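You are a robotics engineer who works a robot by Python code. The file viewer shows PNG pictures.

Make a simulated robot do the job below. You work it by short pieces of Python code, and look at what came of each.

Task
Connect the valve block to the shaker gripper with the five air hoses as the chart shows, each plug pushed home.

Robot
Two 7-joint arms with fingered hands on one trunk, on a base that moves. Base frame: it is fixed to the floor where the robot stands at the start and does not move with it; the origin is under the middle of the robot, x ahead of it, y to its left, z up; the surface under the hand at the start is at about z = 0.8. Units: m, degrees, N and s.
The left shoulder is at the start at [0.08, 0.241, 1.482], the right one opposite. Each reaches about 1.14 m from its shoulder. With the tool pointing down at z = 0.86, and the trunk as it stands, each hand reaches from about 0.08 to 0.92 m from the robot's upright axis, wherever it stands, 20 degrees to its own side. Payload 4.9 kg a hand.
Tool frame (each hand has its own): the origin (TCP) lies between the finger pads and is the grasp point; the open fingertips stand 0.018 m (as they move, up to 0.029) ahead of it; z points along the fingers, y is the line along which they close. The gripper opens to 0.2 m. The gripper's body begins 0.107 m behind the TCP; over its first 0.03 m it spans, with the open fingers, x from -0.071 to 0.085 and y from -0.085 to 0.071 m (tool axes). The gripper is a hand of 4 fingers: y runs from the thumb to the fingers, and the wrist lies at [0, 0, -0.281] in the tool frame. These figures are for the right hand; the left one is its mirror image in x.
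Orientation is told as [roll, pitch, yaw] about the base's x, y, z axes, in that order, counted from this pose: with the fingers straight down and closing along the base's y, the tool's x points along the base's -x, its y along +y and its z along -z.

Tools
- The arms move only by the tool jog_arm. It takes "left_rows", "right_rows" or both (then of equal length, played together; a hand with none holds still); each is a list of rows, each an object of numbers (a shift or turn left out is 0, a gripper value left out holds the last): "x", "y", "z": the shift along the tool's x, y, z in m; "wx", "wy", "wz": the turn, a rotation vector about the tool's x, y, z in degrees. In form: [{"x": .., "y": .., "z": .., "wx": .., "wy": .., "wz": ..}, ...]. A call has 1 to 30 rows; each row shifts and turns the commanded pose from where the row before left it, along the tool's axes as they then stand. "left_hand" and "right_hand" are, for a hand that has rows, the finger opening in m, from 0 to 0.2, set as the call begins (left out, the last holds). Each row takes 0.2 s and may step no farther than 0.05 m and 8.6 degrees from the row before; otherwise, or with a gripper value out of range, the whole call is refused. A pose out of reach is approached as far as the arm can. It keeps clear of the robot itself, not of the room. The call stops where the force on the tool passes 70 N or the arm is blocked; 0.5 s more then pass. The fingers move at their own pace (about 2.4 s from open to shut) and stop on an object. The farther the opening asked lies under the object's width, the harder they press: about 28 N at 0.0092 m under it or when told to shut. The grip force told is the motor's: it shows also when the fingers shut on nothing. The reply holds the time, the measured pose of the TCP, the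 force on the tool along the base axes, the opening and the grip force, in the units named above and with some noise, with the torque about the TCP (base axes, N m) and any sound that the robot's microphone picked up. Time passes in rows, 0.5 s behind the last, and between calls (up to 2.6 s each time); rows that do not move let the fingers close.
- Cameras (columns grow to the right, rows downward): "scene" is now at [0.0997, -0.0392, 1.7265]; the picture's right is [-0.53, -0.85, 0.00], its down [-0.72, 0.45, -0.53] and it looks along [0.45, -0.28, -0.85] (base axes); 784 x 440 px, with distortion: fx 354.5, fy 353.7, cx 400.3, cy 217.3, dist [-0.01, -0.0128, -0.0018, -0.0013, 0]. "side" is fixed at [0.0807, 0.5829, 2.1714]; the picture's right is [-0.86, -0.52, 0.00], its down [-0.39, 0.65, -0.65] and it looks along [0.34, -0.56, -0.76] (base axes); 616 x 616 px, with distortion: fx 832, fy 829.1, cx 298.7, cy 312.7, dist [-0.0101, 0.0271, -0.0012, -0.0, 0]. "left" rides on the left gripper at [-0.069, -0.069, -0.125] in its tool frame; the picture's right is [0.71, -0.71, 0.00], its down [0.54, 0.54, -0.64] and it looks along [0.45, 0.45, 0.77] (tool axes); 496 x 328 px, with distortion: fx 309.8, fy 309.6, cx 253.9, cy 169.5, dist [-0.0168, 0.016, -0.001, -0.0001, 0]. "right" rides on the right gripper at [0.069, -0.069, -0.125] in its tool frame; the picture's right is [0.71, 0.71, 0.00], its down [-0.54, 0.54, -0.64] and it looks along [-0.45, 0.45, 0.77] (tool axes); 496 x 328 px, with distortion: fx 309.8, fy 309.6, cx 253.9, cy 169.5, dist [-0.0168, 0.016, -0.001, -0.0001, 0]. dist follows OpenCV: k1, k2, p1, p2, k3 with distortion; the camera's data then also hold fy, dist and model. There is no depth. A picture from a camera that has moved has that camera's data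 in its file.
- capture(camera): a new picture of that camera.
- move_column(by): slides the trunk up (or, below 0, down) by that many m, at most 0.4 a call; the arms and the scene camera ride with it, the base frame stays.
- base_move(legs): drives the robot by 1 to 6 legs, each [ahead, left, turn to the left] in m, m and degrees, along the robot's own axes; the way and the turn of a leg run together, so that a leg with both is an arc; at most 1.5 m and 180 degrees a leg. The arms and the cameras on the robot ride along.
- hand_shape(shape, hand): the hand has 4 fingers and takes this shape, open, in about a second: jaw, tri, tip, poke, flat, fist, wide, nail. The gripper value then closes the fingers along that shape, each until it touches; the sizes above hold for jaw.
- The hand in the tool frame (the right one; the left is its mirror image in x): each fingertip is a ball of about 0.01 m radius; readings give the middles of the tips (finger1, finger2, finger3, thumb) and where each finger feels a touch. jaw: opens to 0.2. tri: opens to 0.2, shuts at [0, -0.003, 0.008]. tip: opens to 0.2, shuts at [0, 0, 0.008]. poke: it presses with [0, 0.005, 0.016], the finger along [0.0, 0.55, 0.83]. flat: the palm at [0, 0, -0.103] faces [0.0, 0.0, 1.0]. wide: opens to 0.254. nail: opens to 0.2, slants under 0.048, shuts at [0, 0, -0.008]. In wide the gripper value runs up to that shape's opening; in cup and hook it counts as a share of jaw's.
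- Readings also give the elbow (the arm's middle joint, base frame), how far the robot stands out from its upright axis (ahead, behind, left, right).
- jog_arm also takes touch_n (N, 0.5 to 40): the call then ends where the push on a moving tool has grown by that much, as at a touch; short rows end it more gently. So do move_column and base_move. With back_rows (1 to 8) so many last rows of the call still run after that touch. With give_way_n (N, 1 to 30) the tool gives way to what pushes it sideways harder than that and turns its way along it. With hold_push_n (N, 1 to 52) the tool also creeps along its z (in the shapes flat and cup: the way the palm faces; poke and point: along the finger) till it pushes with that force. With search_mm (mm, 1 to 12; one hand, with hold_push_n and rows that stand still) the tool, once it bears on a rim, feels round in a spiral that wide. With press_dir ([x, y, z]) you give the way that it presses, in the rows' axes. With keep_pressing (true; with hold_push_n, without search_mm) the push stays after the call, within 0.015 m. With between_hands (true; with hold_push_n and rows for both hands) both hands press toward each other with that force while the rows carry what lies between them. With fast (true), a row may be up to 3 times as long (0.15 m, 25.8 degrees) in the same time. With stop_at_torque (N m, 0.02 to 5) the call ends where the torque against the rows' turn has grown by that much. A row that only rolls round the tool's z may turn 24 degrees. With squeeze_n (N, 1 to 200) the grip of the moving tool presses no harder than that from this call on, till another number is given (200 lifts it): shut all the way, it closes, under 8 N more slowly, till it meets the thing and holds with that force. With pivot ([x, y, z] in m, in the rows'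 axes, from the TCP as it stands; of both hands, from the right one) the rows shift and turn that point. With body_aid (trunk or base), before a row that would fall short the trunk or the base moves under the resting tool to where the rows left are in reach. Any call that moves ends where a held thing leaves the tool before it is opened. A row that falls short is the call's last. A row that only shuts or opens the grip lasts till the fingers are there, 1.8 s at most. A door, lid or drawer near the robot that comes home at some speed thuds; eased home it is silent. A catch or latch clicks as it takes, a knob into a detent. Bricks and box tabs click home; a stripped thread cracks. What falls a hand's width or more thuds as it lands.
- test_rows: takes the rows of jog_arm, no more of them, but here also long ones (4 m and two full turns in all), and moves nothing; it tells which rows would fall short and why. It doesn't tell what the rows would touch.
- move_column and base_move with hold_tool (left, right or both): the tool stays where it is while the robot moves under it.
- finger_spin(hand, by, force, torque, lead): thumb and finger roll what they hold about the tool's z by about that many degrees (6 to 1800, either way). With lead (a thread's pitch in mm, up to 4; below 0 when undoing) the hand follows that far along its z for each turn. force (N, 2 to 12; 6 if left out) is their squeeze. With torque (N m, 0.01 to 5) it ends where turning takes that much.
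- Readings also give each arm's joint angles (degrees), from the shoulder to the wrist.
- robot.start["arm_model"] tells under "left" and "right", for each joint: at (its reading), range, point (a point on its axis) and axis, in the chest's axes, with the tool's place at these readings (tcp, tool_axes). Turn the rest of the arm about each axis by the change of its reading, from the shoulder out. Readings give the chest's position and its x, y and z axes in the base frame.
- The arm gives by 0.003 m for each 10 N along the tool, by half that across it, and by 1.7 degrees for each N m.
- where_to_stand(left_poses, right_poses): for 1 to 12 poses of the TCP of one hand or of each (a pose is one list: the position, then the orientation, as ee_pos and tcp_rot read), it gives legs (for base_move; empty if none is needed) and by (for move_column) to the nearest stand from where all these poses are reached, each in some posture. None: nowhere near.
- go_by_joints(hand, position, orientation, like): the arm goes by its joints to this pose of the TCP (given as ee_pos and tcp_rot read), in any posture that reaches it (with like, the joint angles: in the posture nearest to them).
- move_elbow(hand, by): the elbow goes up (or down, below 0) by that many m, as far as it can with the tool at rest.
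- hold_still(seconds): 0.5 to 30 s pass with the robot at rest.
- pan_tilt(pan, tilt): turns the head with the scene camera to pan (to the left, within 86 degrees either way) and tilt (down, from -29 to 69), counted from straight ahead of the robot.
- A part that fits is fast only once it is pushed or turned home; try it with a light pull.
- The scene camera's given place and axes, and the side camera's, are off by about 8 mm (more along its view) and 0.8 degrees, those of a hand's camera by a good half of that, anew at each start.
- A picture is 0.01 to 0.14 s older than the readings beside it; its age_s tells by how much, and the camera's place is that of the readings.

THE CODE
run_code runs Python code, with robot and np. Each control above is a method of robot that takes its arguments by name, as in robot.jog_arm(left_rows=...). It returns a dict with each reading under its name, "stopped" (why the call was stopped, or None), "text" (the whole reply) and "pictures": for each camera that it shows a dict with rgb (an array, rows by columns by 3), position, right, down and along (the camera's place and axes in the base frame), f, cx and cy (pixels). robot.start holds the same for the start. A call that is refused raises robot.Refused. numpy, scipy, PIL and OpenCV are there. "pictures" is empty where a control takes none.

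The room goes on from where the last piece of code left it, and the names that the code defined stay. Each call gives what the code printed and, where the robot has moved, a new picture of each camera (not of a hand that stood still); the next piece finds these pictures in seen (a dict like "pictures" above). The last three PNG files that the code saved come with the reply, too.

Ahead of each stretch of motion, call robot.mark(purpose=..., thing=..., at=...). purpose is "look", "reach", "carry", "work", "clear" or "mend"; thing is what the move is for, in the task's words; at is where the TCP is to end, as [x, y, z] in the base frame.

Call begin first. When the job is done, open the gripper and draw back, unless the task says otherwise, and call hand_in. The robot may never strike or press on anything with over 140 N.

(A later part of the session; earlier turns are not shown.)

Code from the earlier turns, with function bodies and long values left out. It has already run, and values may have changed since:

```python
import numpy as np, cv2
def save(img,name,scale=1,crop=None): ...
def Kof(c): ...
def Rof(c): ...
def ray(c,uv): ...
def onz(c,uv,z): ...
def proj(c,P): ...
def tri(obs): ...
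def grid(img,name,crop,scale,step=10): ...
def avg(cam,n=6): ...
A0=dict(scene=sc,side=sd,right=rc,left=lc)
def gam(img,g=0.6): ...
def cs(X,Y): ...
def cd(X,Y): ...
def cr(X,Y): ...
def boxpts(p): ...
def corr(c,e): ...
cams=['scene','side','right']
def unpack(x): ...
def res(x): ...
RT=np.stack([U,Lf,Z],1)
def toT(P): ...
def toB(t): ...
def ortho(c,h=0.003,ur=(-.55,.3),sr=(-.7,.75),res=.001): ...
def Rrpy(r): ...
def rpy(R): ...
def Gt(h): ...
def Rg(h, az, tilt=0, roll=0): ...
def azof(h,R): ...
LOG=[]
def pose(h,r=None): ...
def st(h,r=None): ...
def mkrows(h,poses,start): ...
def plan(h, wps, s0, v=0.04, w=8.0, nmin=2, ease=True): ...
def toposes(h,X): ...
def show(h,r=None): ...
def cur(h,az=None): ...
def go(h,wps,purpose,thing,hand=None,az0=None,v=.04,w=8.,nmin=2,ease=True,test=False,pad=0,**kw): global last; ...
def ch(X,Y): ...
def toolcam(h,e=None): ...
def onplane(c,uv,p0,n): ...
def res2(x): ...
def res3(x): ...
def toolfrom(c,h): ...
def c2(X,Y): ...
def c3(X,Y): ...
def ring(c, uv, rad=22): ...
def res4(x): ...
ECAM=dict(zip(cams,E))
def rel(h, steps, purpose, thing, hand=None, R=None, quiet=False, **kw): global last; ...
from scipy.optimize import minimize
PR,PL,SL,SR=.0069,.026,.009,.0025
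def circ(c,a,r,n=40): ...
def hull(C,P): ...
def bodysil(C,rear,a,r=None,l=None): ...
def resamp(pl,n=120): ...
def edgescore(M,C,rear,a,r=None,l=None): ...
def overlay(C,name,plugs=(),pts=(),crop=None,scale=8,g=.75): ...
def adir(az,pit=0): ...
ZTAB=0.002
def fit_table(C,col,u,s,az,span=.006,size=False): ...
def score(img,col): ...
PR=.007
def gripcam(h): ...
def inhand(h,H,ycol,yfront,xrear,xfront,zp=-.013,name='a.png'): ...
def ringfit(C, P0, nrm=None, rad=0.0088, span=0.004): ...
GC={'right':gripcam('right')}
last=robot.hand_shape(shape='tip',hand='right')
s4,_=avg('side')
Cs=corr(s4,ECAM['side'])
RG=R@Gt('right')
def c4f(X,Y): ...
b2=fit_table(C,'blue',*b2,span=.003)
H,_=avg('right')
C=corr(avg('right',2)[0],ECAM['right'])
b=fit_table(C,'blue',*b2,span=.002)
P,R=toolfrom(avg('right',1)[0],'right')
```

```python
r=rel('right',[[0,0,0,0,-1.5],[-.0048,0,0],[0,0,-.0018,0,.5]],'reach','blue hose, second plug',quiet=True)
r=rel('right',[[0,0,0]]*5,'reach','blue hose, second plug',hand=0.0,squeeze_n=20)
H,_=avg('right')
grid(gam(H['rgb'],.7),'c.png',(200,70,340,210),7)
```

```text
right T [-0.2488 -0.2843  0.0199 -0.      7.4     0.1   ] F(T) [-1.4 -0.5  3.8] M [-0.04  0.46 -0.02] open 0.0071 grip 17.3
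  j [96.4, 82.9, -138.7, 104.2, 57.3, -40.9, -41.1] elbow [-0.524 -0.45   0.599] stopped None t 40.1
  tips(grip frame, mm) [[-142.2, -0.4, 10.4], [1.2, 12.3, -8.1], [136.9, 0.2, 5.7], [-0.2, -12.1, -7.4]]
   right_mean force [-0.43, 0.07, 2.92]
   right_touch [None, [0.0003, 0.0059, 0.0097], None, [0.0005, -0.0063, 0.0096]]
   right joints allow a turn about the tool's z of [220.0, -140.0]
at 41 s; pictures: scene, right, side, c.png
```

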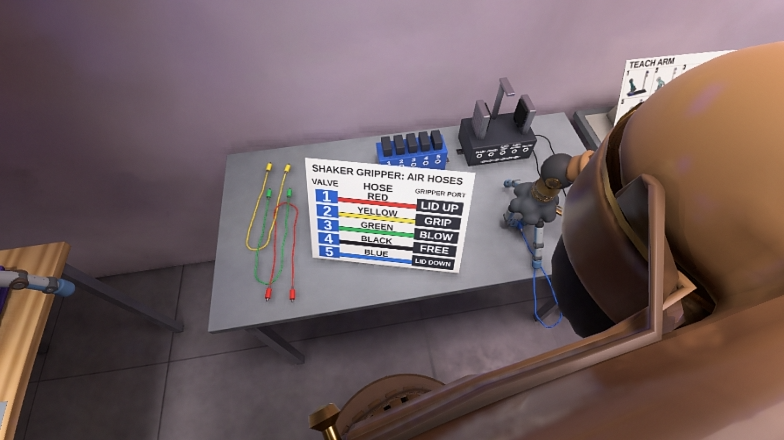

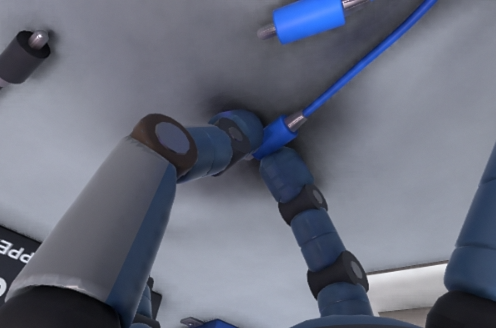

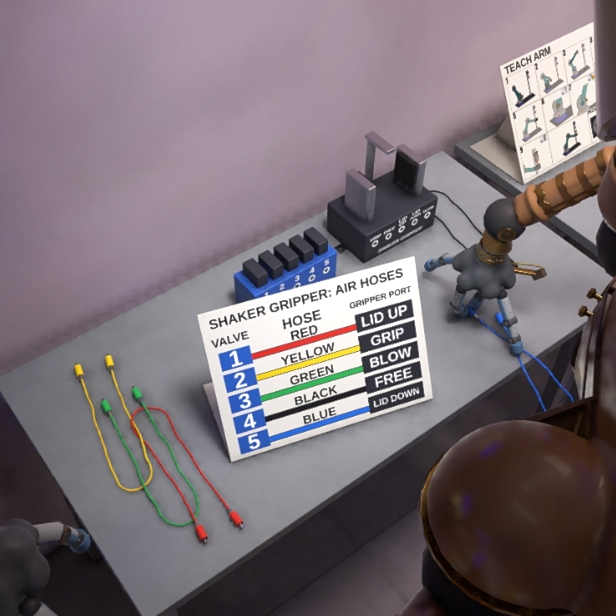

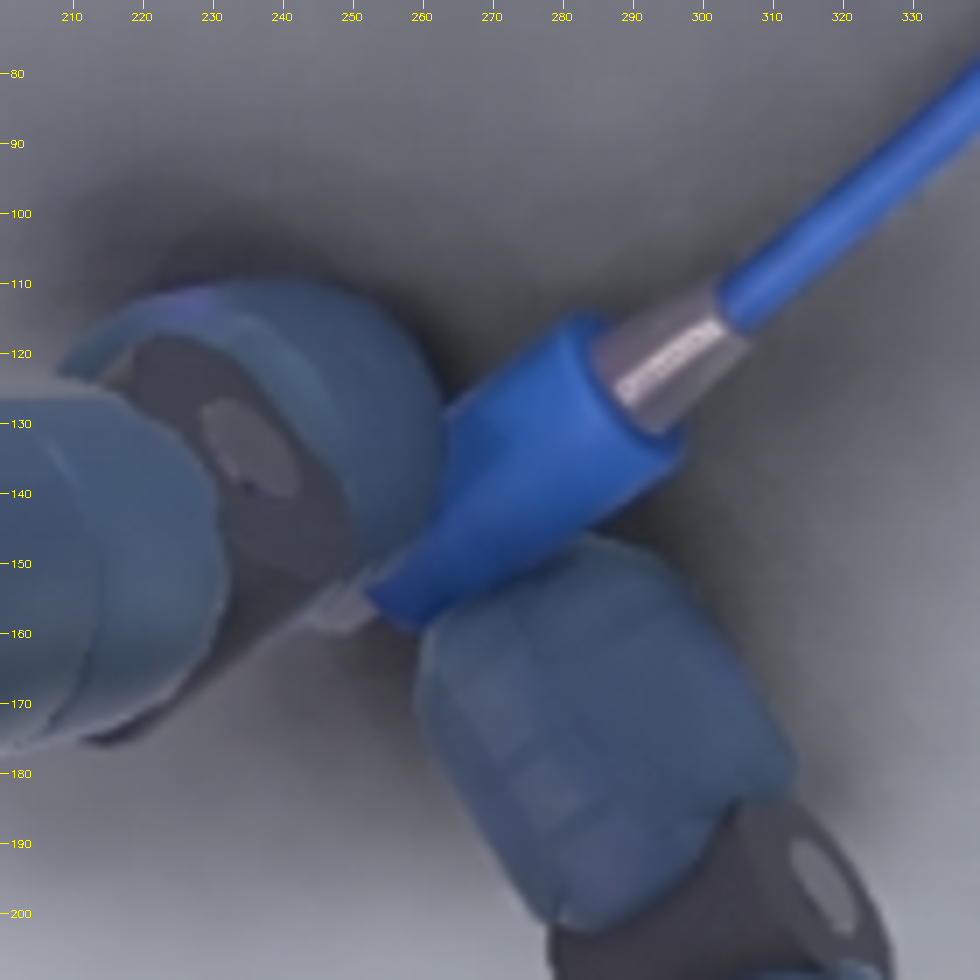

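```python
def fit_hand(h,H,col,x0=(-13,0,-10,0,-7),prior=(None,(0,.6),(-10.5,1.),None,None),name='a.png',mask=None):
    c=dict(GC[h]);c['rgb']=H['rgb'];M=score(H['rgb'],col)
    def f(x):
        a=adir(x[3],x[4]);rear=np.array(x[:3])/1e3;mid=(rear-a*rear[0]/a[0])*1e3
        e=-edgescore(M,c,rear,a)
        for v,pr in zip((x[0],mid[1],mid[2],x[3],x[4]),prior):
            if pr: e+=.001*((v-pr[0])/pr[1])**2
        return e
    st_=sorted([list(np.array(x0)+[a,0,b,d,0]) for a in (-6,-4,-2,0,2,4) for b in (-2,0,2) for d in (-4,0,4)],key=f)[:3]
    o_=min([minimize(f,x,method='Nelder-Mead',options=dict(initial_simplex=np.r_[[x],np.array(x)+np.diag([1,.7,.7,2,2])],xatol=.02,fatol=1e-6)) for x in st_],key=lambda o:o.fun)
    x=o_.x;rear=x[:3]/1e3;a=adir(x[3],x[4])
    print('in hand: rear',x[:3].round(1),'yaw,pitch',x[3:].round(1),'front',((rear+a*PL)*1e3).round(1),'tip',((rear+a*(PL+SL))*1e3).round(1),'score',round(-o_.fun,3))
    if name: overlay(c,name,[(rear,a)])
    return rear,a
rear,ax=fit_hand('right',H,'blue',x0=(-17,0,-9,0,-7.4),prior=(None,(0,.6),(-10.5,1.),None,(-7.4,2)))
```

```text
in hand: rear [-22.   -1.5  -9.6] yaw,pitch [ 1.7 -6.7] front [  3.8  -0.7 -12.7] tip [ 12.8  -0.5 -13.7] score 0.053
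at 41 s; pictures: a.png
```

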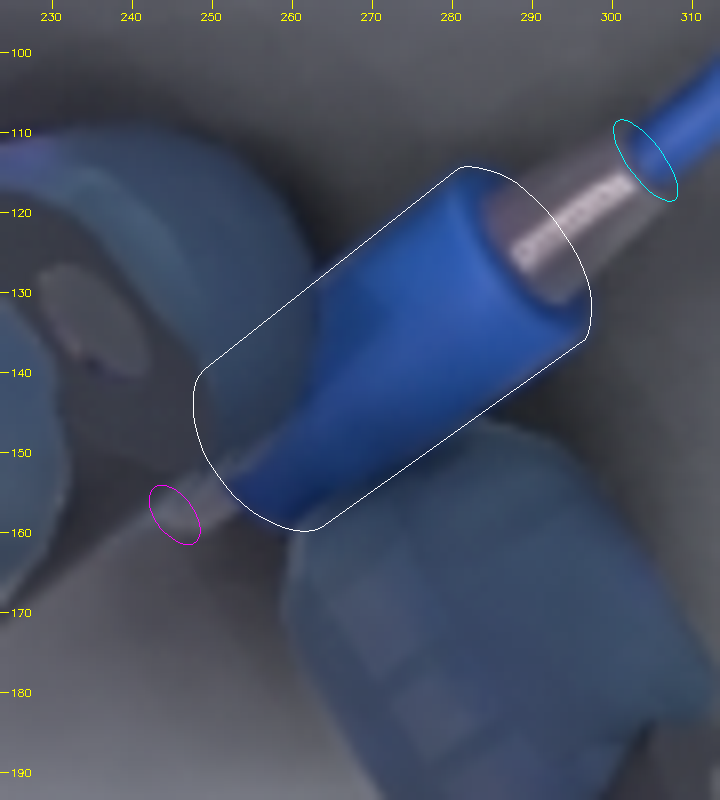

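```python
r=go('right',[[-.24,-.28,.028,0,6],[-.205,-.245,.028,0,6],[-.195,-.238,.0205,0,6.5]],'mend','blue hose, second plug',v=.015,w=3)
r=rel('right',[[0,0,0],[0,0,0],[0,0,0],[-.003,0,0],[-.003,0,0],[-.003,0,0]],'mend','blue hose, second plug',hand=.022)
H,_=avg('right',3)
def table_in_grip(h,H,col,rear0=-.013,span=.006,az0=0,name='a.png'):
    C=corr(H,ECAM[h]);P,R=toolfrom(H,h);s=np.r_[toT(P),azof(h,R)];q=s[:3]+adir(s[3])*rear0
    b=fit_table(C,col,q[0],q[1],s[3]+az0,span=span);c=np.array([b[0],b[1],ZTAB+PR])+adir(b[2])*.013
    g=(toB(c)-P)@R@Gt(h);print('tool',s.round(4),'centre in grip frame',(g*1e3).round(1),'yaw',round(b[2]-s[3],1))
    if name: overlay(C,name,[(toB([b[0],b[1],ZTAB+PR]),RT@adir(b[2]))])
    return b,c,s
table_in_grip('right',H,'blue')
```

```text
right T [-0.1947 -0.2399  0.0216  0.1     6.7    -0.3   ] F(T) [-1.6 -1.5  6. ] M [-0.04  0.21  0.09] open 0.004 grip 5.2
  j [88.9, 80.8, -134.8, 100.3, 60.8, -44.7, -39.7] elbow [-0.468 -0.424  0.583] stopped None t 42.8
  tips(grip frame, mm) [[-137.2, -1.0, 5.9], [-0.5, 13.6, -9.4], [135.7, -0.3, 4.7], [-0.1, -12.7, -8.1]]
   right_touch [None, [0.0001, 0.0061, 0.0121], None, [0.0008, -0.0059, 0.0126]]
   right joints allow a turn about the tool's z of [230.0, -140.0]
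right T [-0.2029 -0.2391  0.0208  0.      6.9     0.2   ] F(T) [ 1.  -0.6  0.6] M [0.02 0.15 0.06] open 0.0224 grip 0.0
  j [90.1, 80.7, -135.2, 101.4, 59.7, -44.4, -39.2] elbow [-0.477 -0.431  0.581] stopped None t 46.0
  tips(grip frame, mm) [[-141.2, 0.1, 9.3], [-0.2, 20.6, -8.6], [146.1, -0.9, 12.8], [0.9, -19.4, -7.5]]
   right joints allow a turn about the tool's z of [230.0, -140.0]
plug rear u,s,az [-214.27 -243.76    3.62] score 0.088
tool [-0.2029 -0.2409  0.0207 -0.0056  7.0783  0.0953] centre in grip frame [  0.1  -2.1 -11.8] yaw 3.6
at 47 s; pictures: scene, right, side, a.png
```

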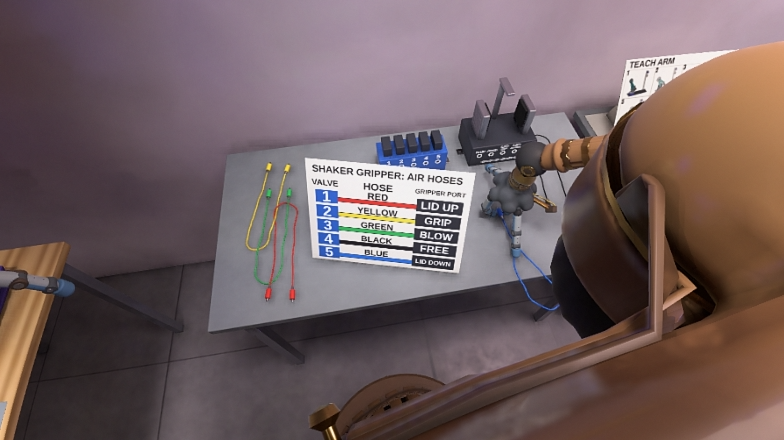

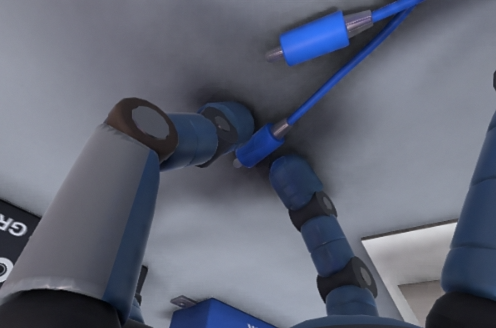

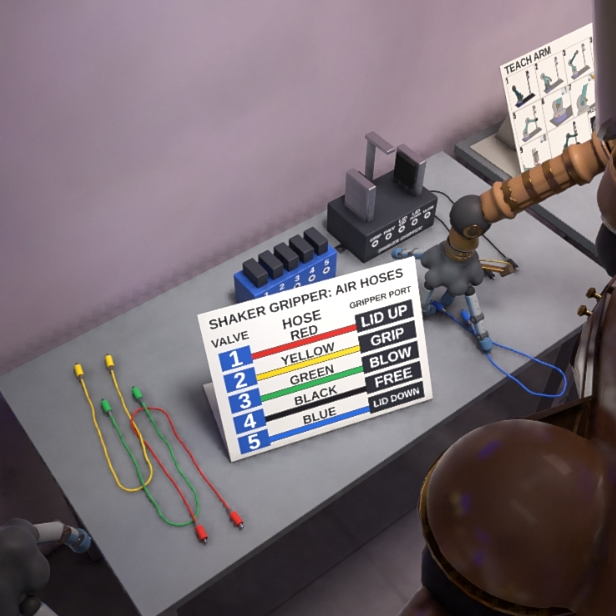

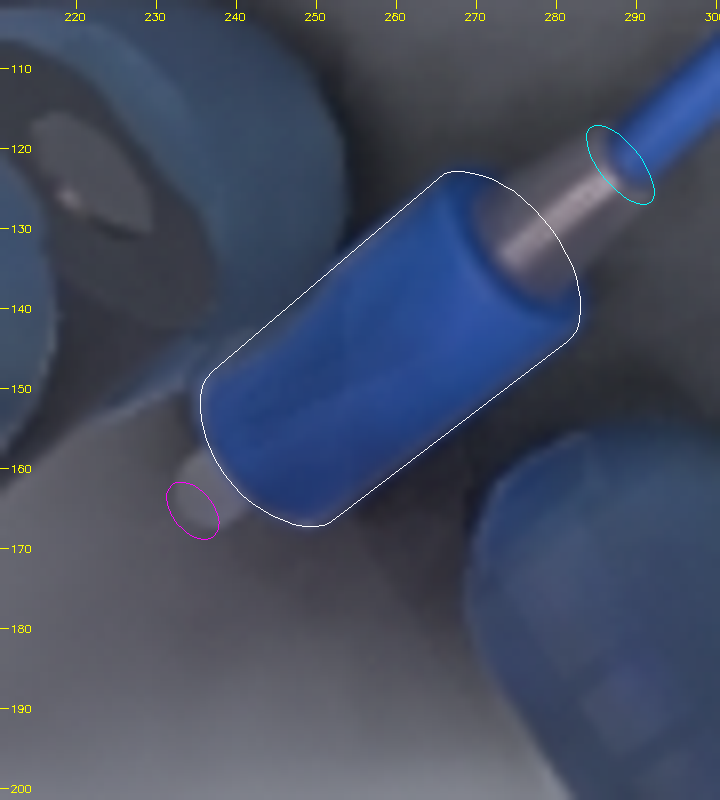

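```python
r=rel('right',[[-.001,-.001,-.0005]]+[[0,0,0]]*4,'reach','blue hose, second plug',hand=0.0,squeeze_n=20)
H,_=avg('right',3)
rear,ax=fit_hand('right',H,'blue',x0=(-12,0,-9,0,-7),prior=(None,(0,.6),(-10.5,1.),None,(-7,2)),name='b.png')
r=go('right',[[-.197,-.238,.045,0,9],[-.17,-.225,.07,0,11]],'carry','blue hose, second plug',v=.02,w=3)
H,_=avg('right',3)
rear,ax=fit_hand('right',H,'blue',x0=(-12,0,-9,0,-7),prior=(None,(0,.6),(-10.5,1.),None,(-7,6)))
```

```text
right T [-0.206  -0.2407  0.0207 -0.1     6.4     0.2   ] F(T) [-3.   1.3  5.4] M [-0.01  0.69  0.03] open 0.0056 grip 5.1
  j [90.1, 80.9, -135.3, 101.4, 60.5, -44.5, -39.6] elbow [-0.475 -0.429  0.585] stopped None t 48.4
  tips(grip frame, mm) [[-137.4, -0.7, 5.6], [1.5, 11.6, -7.7], [131.0, 0.6, 2.1], [-0.4, -12.8, -8.6]]
   right_mean force [-0.28, 0.52, 2.81]
   right_touch [None, [0.0006, 0.0066, 0.0115], None, [-0.0002, -0.0066, 0.0113]]
   right joints allow a turn about the tool's z of [230.0, -140.0]
in hand: rear [-12.   -1.8 -11.2] yaw,pitch [ 2.4 -6.7] front [ 13.8  -0.8 -14.2] tip [ 22.7  -0.4 -15.3] score 0.026
right T [-0.1705 -0.2241  0.0698  0.     11.6     0.    ] F(T) [0.1 0.  0.1] M [ 0.02  0.01 -0.01] open 0.0002 grip 10.5
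  j [90.6, 83.1, -131.2, 106.1, 56.3, -46.2, -34.9] elbow [-0.474 -0.435  0.603] stopped stopped in row 6 (right hand): the held thing left the tool; the commanded pose is now the measured one t 50.4
  tips(grip frame, mm) [[-143.4, 0.1, 11.0], [-0.2, 8.0, -9.0], [142.1, -0.1, 9.1], [0.2, -9.0, -8.0]]
   right joints allow a turn about the tool's z of [230.0, -150.0]
   stopped in row 6 (right hand) the held thing left the tool; the commanded pose is now the measured one
in hand: rear [-16.1   1.4  -8.7] yaw,pitch [-4.4 -6.2] front [  9.7  -0.6 -11.5] tip [ 18.6  -1.3 -12.5] score -0.001
at 50 s; pictures: scene, right, side, b.png, a.png
```

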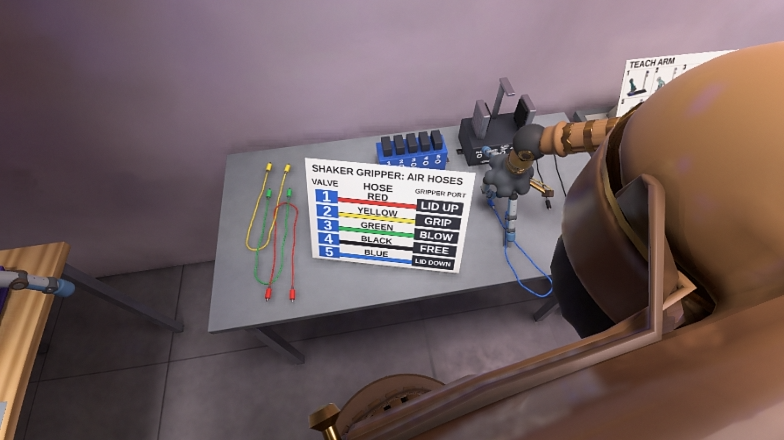

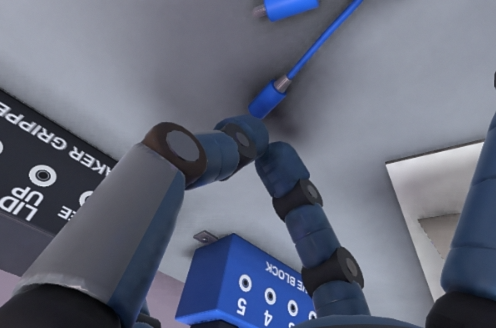

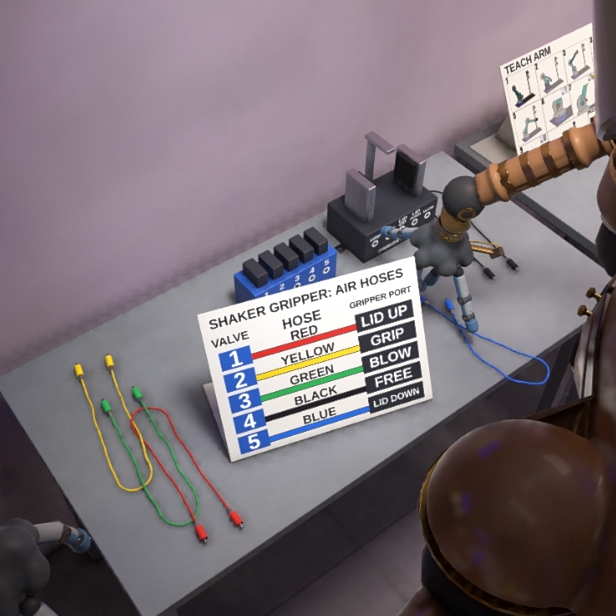

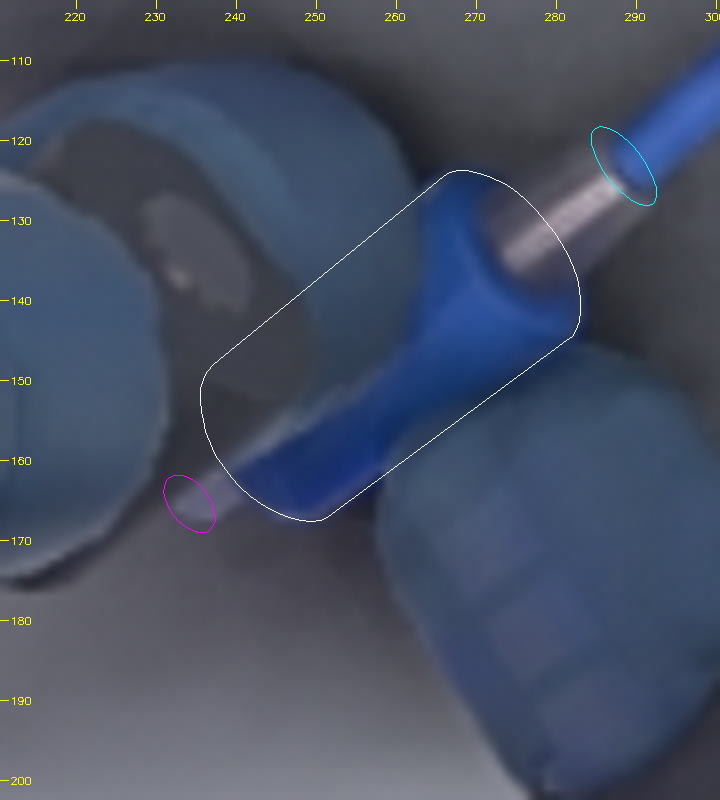

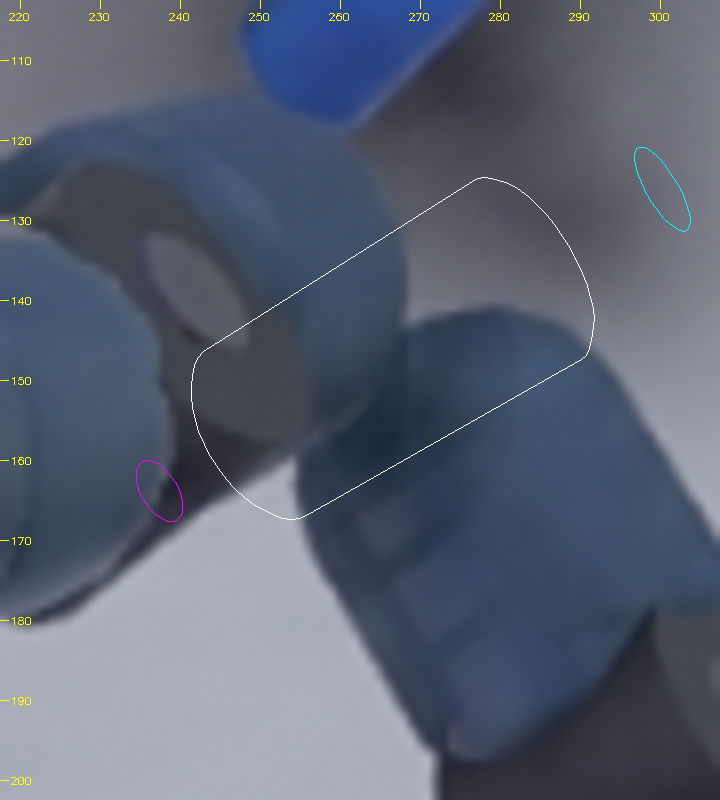

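```python
C=corr(H,ECAM['right']);q=toT(onz(C,(279,89),.809));print(q);b2=fit_table(C,'blue',q[0],q[1],10,span=.004)
overlay(C,'a.png',[(toB([b2[0],b2[1],ZTAB+PR]),RT@adir(b2[2]))])
for r in LOG[-9:]:
    print(r['time_s'],r['right_opening'],r['right_gripper_force'],r['right_fingertips'],r.get('right_touch'))
```

```text
[-0.1749 -0.2267  0.009 ]
plug rear u,s,az [-175.39 -227.75    8.6 ] score 0.108
33.3 0.0465 0.7 [[0.1466, -0.0001, -0.0137], [0.0003, 0.0299, 0.0081], [-0.1454, 0.0004, -0.0137], [-0.0002, -0.0362, 0.0075]] None
35.9 0.0299 0.0 [[0.1447, 0.0003, -0.0148], [0.0002, 0.0228, 0.0069], [-0.1454, 0.0004, -0.0137], [0.0004, -0.025, 0.0076]] None
37.1 0.0299 0.0 [[0.1442, 0.0001, -0.0125], [0.0002, 0.0228, 0.0069], [-0.1454, 0.0004, -0.0137], [0.0004, -0.025, 0.0076]] None
38.2 0.0299 0.0 [[0.1431, -0.0003, -0.0102], [0.0002, 0.0228, 0.0069], [-0.1454, 0.0004, -0.0137], [0.0004, -0.025, 0.0076]] [None, [0.0054, 0.0221, 0.019], None, [0.0061, -0.0255, 0.0186]]
40.1 0.0071 17.3 [[0.1422, -0.0004, -0.0104], [-0.0012, 0.0123, 0.0081], [-0.1369, 0.0002, -0.0057], [0.0002, -0.0121, 0.0074]] [None, [0.0003, 0.0059, 0.0097], None, [0.0005, -0.0063, 0.0096]]
42.8 0.004 5.2 [[0.1372, -0.001, -0.0059], [0.0005, 0.0136, 0.0094], [-0.1357, -0.0003, -0.0047], [0.0001, -0.0127, 0.0081]] [None, [0.0001, 0.0061, 0.0121], None, [0.0008, -0.0059, 0.0126]]
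46.0 0.0224 0.0 [[0.1412, 0.0001, -0.0093], [0.0002, 0.0206, 0.0086], [-0.1461, -0.0009, -0.0128], [-0.0009, -0.0194, 0.0075]] None
48.4 0.0056 5.1 [[0.1374, -0.0007, -0.0056], [-0.0015, 0.0116, 0.0077], [-0.131, 0.0006, -0.0021], [0.0004, -0.0128, 0.0086]] [None, [0.0006, 0.0066, 0.0115], None, [-0.0002, -0.0066, 0.0113]]
50.4 0.0002 10.5 [[0.1434, 0.0001, -0.011], [0.0002, 0.008, 0.009], [-0.1421, -0.0001, -0.0091], [-0.0002, -0.009, 0.008]] None
at 50 s; pictures: a.png
```

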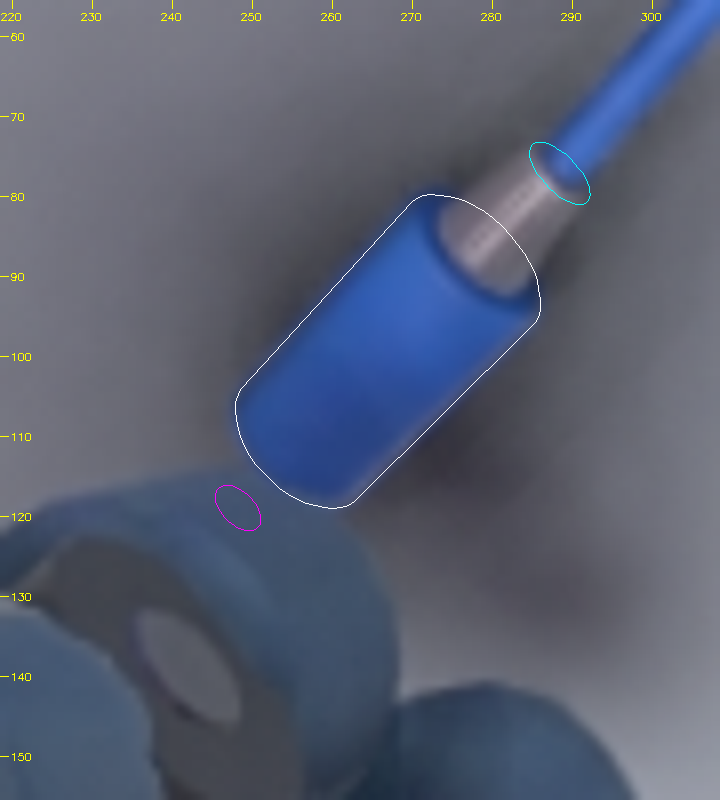

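```python
print('b1',toT(onz(corr(seen['side'],ECAM['side']),(450,304),.809)))
c=np.array([b2[0],b2[1],0])+adir(b2[2])*.011
r=go('right',[[c[0],c[1],.045,b2[2],7],[c[0],c[1],.024,b2[2],5.5]],'mend','blue hose, second plug',hand=.027,v=.012,w=3,squeeze_n=6)
H,_=avg('right',3);table_in_grip('right',H,'blue',span=.003)
```

```text
b1 [-0.2157 -0.2652  0.009 ]
right T [-0.1636 -0.2262  0.0245  8.4     5.6    -0.1   ] F(T) [0.1 0.7 0.3] M [-0.02  0.03 -0.01] open 0.027 grip 0.0
  j [86.2, 79.5, -131.9, 96.2, 66.3, -46.1, -52.5] elbow [-0.451 -0.416  0.575] stopped None t 52.3
  tips(grip frame, mm) [[-145.4, 0.4, 13.1], [0.1, 23.0, -7.7], [143.8, 0.1, 11.3], [-0.1, -22.2, -7.4]]
   right joints allow a turn about the tool's z of [280.0, -130.0]
plug rear u,s,az [-175.26 -226.74    8.06] score 0.121
tool [-0.1636 -0.2264  0.0238  8.506   5.7166  0.0052] centre in grip frame [ -0.1   1.3 -14.9] yaw -0.4
at 52 s; pictures: scene, right, side, a.png
```

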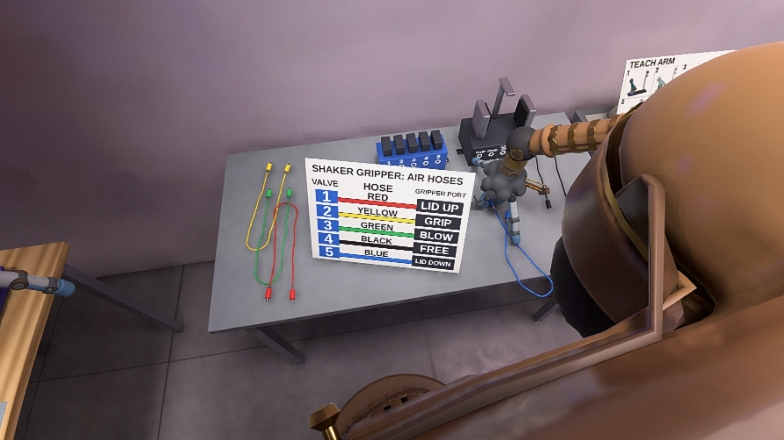

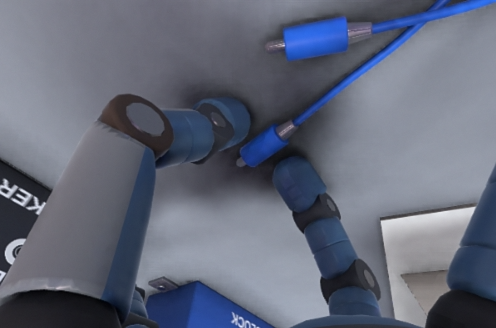

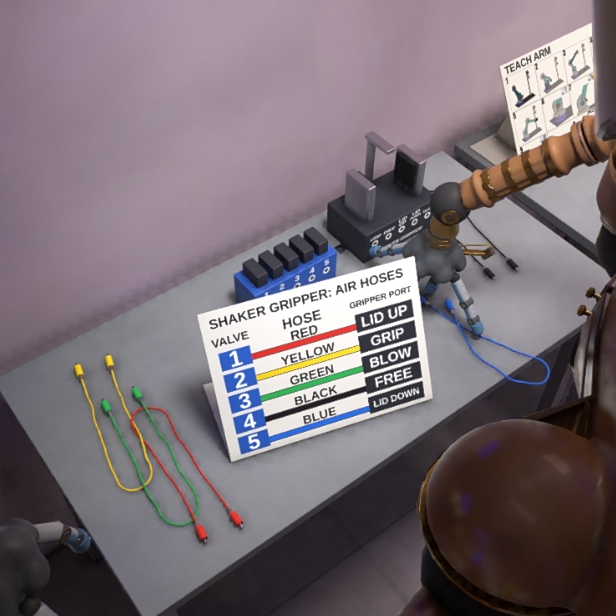

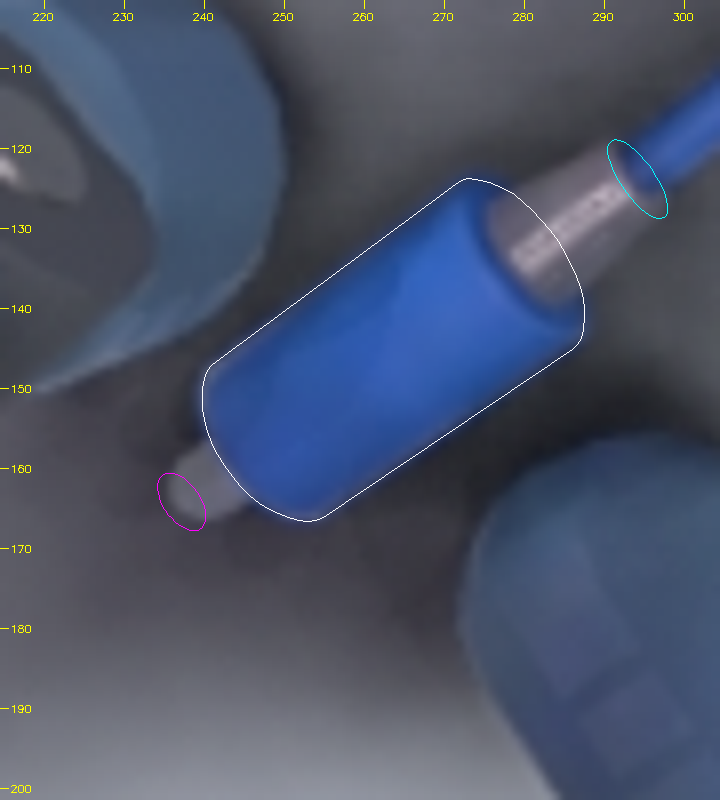

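```python
r=rel('right',[[-.001,.0008,-.002],[0,0,-.002],[0,0,0],[0,0,0],[0,0,0]],'mend','blue hose, second plug',hold_push_n=3)
r=rel('right',[[0,0,0]]*6,'mend','blue hose, second plug',hand=0.0,squeeze_n=6,hold_push_n=3)
H,_=avg('right',3)
rear,ax=fit_hand('right',H,'blue',x0=(-12,0,-9,0,-5.6),prior=(None,(0,.6),(-10.5,1.5),None,(-5.6,2)))
```

```text
right T [-0.1661 -0.2255  0.0197  8.5     5.7    -0.2   ] F(T) [0.5 0.9 2.4] M [0.05 0.01 0.06] open 0.0274 grip 0.1
  j [86.2, 79.1, -132.0, 96.0, 65.9, -46.0, -52.4] elbow [-0.449 -0.413  0.576] stopped None t 53.8
  tips(grip frame, mm) [[-145.4, 0.4, 13.1], [0.1, 23.0, -7.7], [143.8, 0.1, 11.3], [-0.1, -22.2, -7.4]]
   right_mean force [-0.13, -0.16, 3.77]
   right_touch [None, [0.0062, 0.0207, 0.0186], None, [0.0065, -0.026, 0.0194]]
   right joints allow a turn about the tool's z of [250.0, -130.0]
right T [-0.1665 -0.2252  0.0197  8.7     5.4    -0.2   ] F(T) [-1.4 -0.2  3.6] M [-0.    0.22 -0.01] open 0.0087 grip 5.4
  j [85.9, 79.1, -132.0, 95.8, 66.3, -46.3, -52.6] elbow [-0.449 -0.414  0.573] stopped None t 55.6
  tips(grip frame, mm) [[-132.7, -0.9, 3.5], [0.4, 12.3, -8.3], [130.8, 0.1, 0.4], [0.2, -14.9, -7.8]]
   right_mean force [-0.04, 0.39, 3.19]
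   right_touch [None, [0.0014, 0.0059, 0.0106], None, [-0.0012, -0.0077, 0.0098]]
   right joints allow a turn about the tool's z of [250.0, -130.0]
in hand: rear [-10.2  -0.7 -12.5] yaw,pitch [-1.1 -4.3] front [ 15.7  -1.2 -14.5] tip [ 24.7  -1.4 -15.1] score 0.044
at 56 s; pictures: scene, right, side, a.png
```

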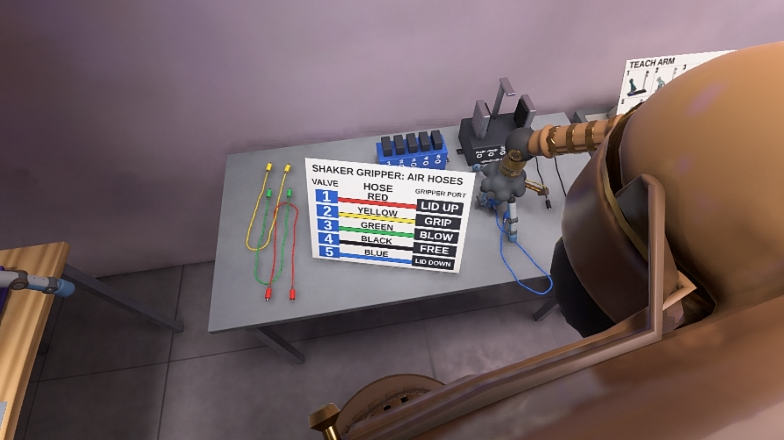

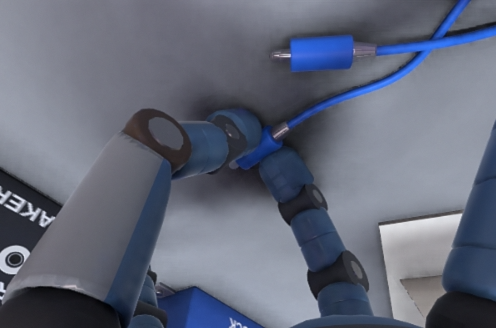

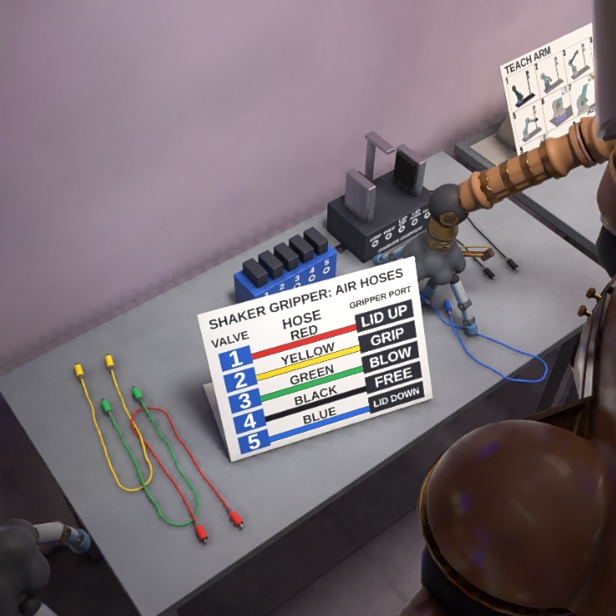

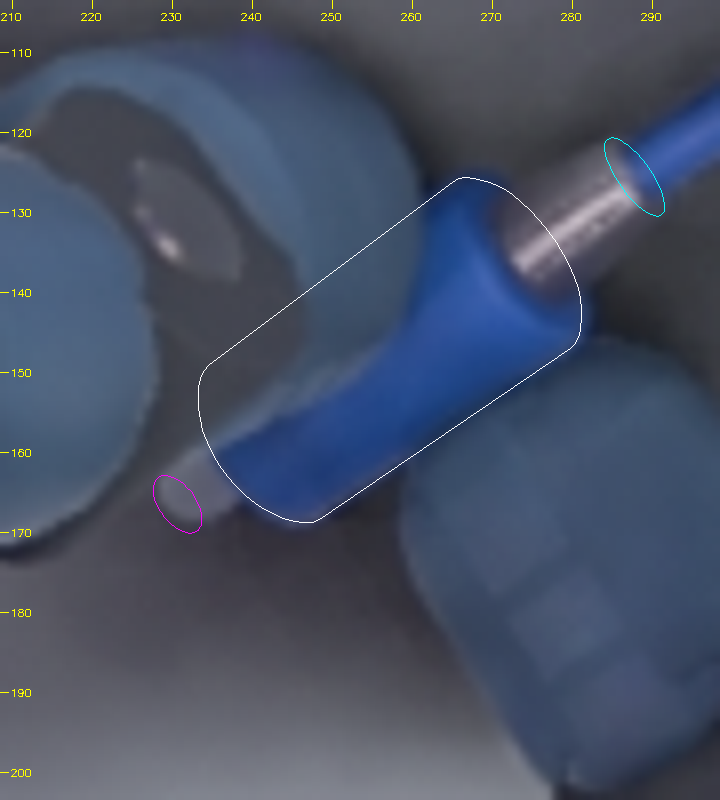

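```python
r=rel('right',[[0,0,.006],[0,0,.008],[0,0,.008]],'carry','blue hose, second plug')
H,_=avg('right',3)
rear,ax=fit_hand('right',H,'blue',x0=(-11,0,-11,0,-5.6),prior=(None,(-1,.6),(-12,1.5),None,(-5.6,6)))
s4,_=avg('side',2);c4,_=avg('scene',2)
grid(gam(c4['rgb']),'b.png',(450,110,560,270),6)
```

```text
right T [-0.1663 -0.2256  0.0406  8.5     5.5    -0.2   ] F(T) [0.7 0.3 0.3] M [-0.    0.01 -0.01] open 0.0085 grip 6.5
  j [86.9, 81.0, -131.1, 98.5, 66.8, -47.3, -52.0] elbow [-0.452 -0.421  0.587] stopped None t 56.9
  tips(grip frame, mm) [[-116.2, -0.2, -5.8], [0.4, 12.3, -8.3], [119.2, -0.5, -5.3], [0.2, -14.9, -7.8]]
   right_touch [None, [-0.0004, 0.0056, 0.01], None, [-0.0004, -0.0068, 0.0099]]
   right joints allow a turn about the tool's z of [250.0, -130.0]
in hand: rear [-11.2  -1.  -12.6] yaw,pitch [-1.6 -2.1] front [ 14.8  -1.7 -13.6] tip [ 23.7  -2.  -13.9] score 0.05
at 57 s; pictures: scene, right, side, a.png, b.png
```

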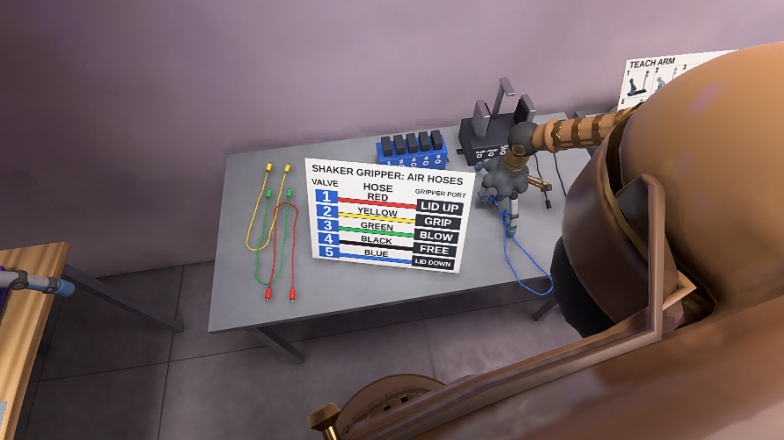

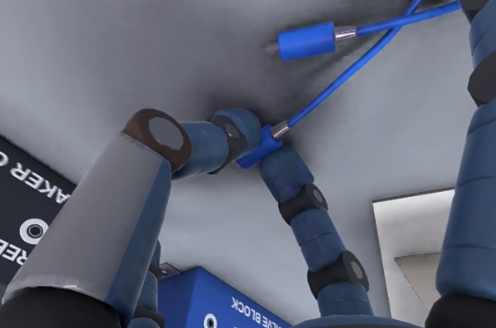

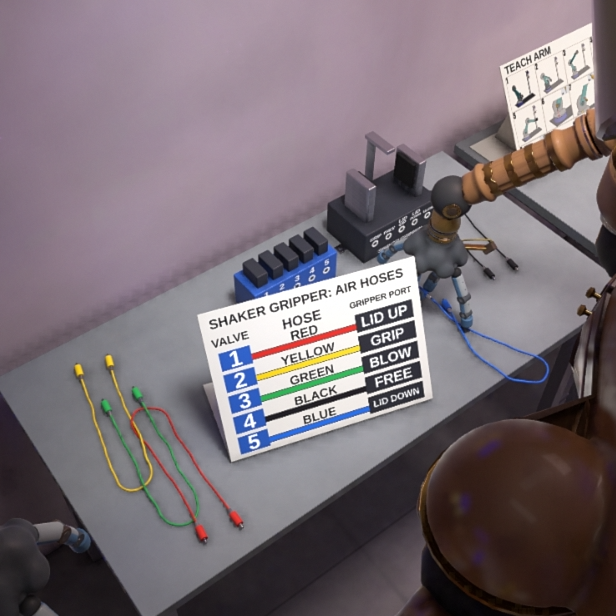

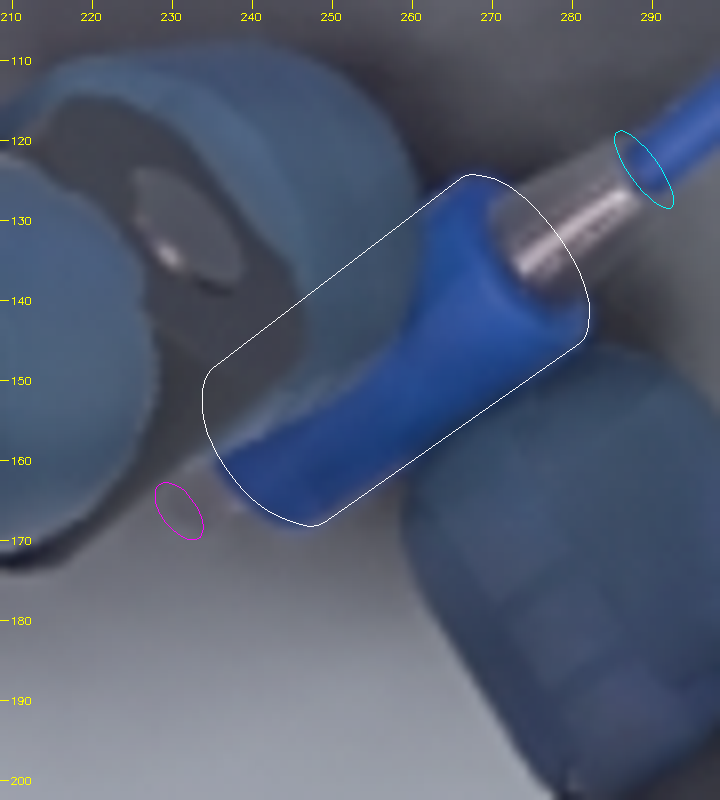

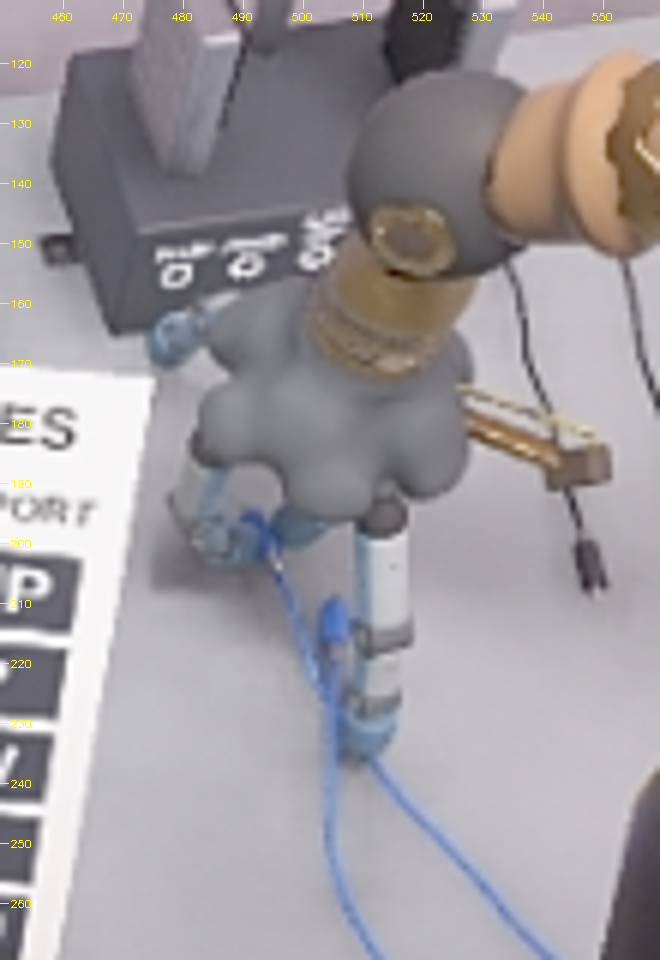

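```python
r=rel('right',[[0,0,0]]*4,'carry','blue hose, second plug',hand=0.0055,squeeze_n=6)
H,_=avg('right',3)
rear,ax=fit_hand('right',H,'blue',x0=(-11,0,-11,0,-5.6),prior=(None,(-1,.6),(-12,1.5),None,(-5.6,6)))
```

```text
right T [-0.1663 -0.2256  0.0405  8.5     5.5    -0.1   ] F(T) [0.9 0.6 0.1] M [ 0.02 -0.    0.03] open 0.0085 grip 6.2
  j [86.9, 81.0, -131.1, 98.5, 66.9, -47.3, -52.1] elbow [-0.452 -0.421  0.587] stopped None t 58.1
  tips(grip frame, mm) [[-116.2, -0.2, -5.8], [0.4, 12.3, -8.3], [117.0, 0.0, -6.0], [0.2, -14.9, -7.8]]
   right_mean force [-0.04, 0.41, -0.1]
   right_touch [None, [0.0007, 0.0048, 0.0102], None, [0.0006, -0.0064, 0.0093]]
   right joints allow a turn about the tool's z of [250.0, -130.0]
in hand: rear [-11.2  -1.  -12.6] yaw,pitch [-1.6 -2.1] front [ 14.8  -1.7 -13.6] tip [ 23.7  -2.  -13.9] score 0.051
at 58 s; pictures: scene, side, a.png
```

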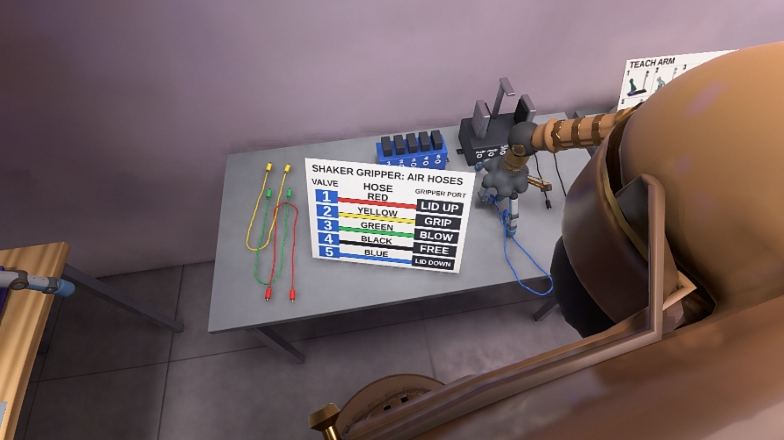

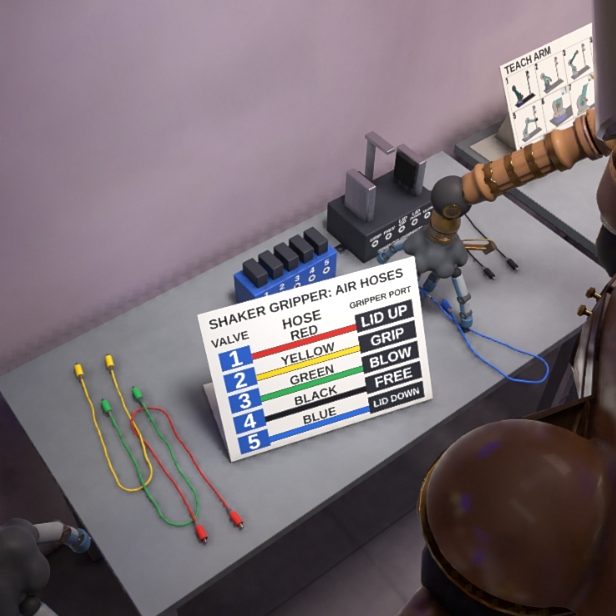

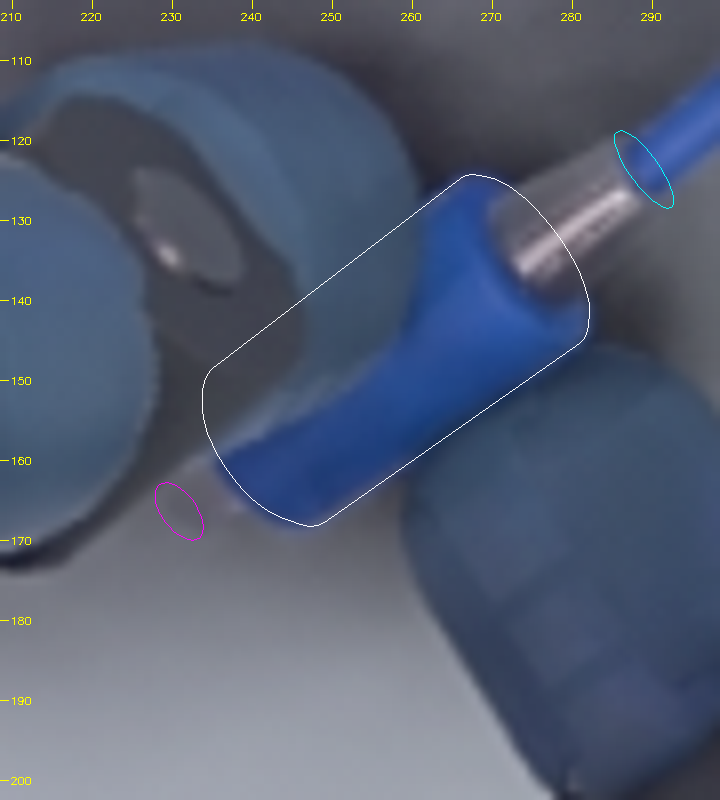

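```python
r=go('right',[[-.15,-.17,.06,2,4.5,3],[-.075,-.148,.063,0,4,10]],'carry','blue hose, second plug',v=.02,w=4,squeeze_n=3)
H,_=avg('right',3)
rear,ax=fit_hand('right',H,'blue',x0=(-11,0,-11,0,-3.6),prior=(None,(-1,.6),(-12,1.5),None,(-3.6,6)))
```

```text
right T [-0.0737 -0.1493  0.0648  0.3     3.9    10.1   ] F(T) [0.2 0.1 0. ] M [-0.03 -0.   -0.02] open 0.0082 grip 3.1
  j [79.1, 75.7, -119.9, 86.1, 83.1, -50.9, -58.2] elbow [-0.404 -0.378  0.558] stopped None t 60.6
  tips(grip frame, mm) [[-131.8, -0.1, 2.4], [-0.6, 13.3, -8.5], [130.0, -0.3, 1.7], [0.2, -14.9, -7.8]]
   right_touch [None, [0.0003, 0.0051, 0.011], None, [-0.0005, -0.0069, 0.0102]]
   right joints allow a turn about the tool's z of [260.0, -110.0]
in hand: rear [-10.9  -1.  -13.1] yaw,pitch [-2.2 -2.6] front [ 15.1  -2.  -14.3] tip [ 24.   -2.4 -14.7] score 0.032
at 61 s; pictures: scene, right, side, a.png
```

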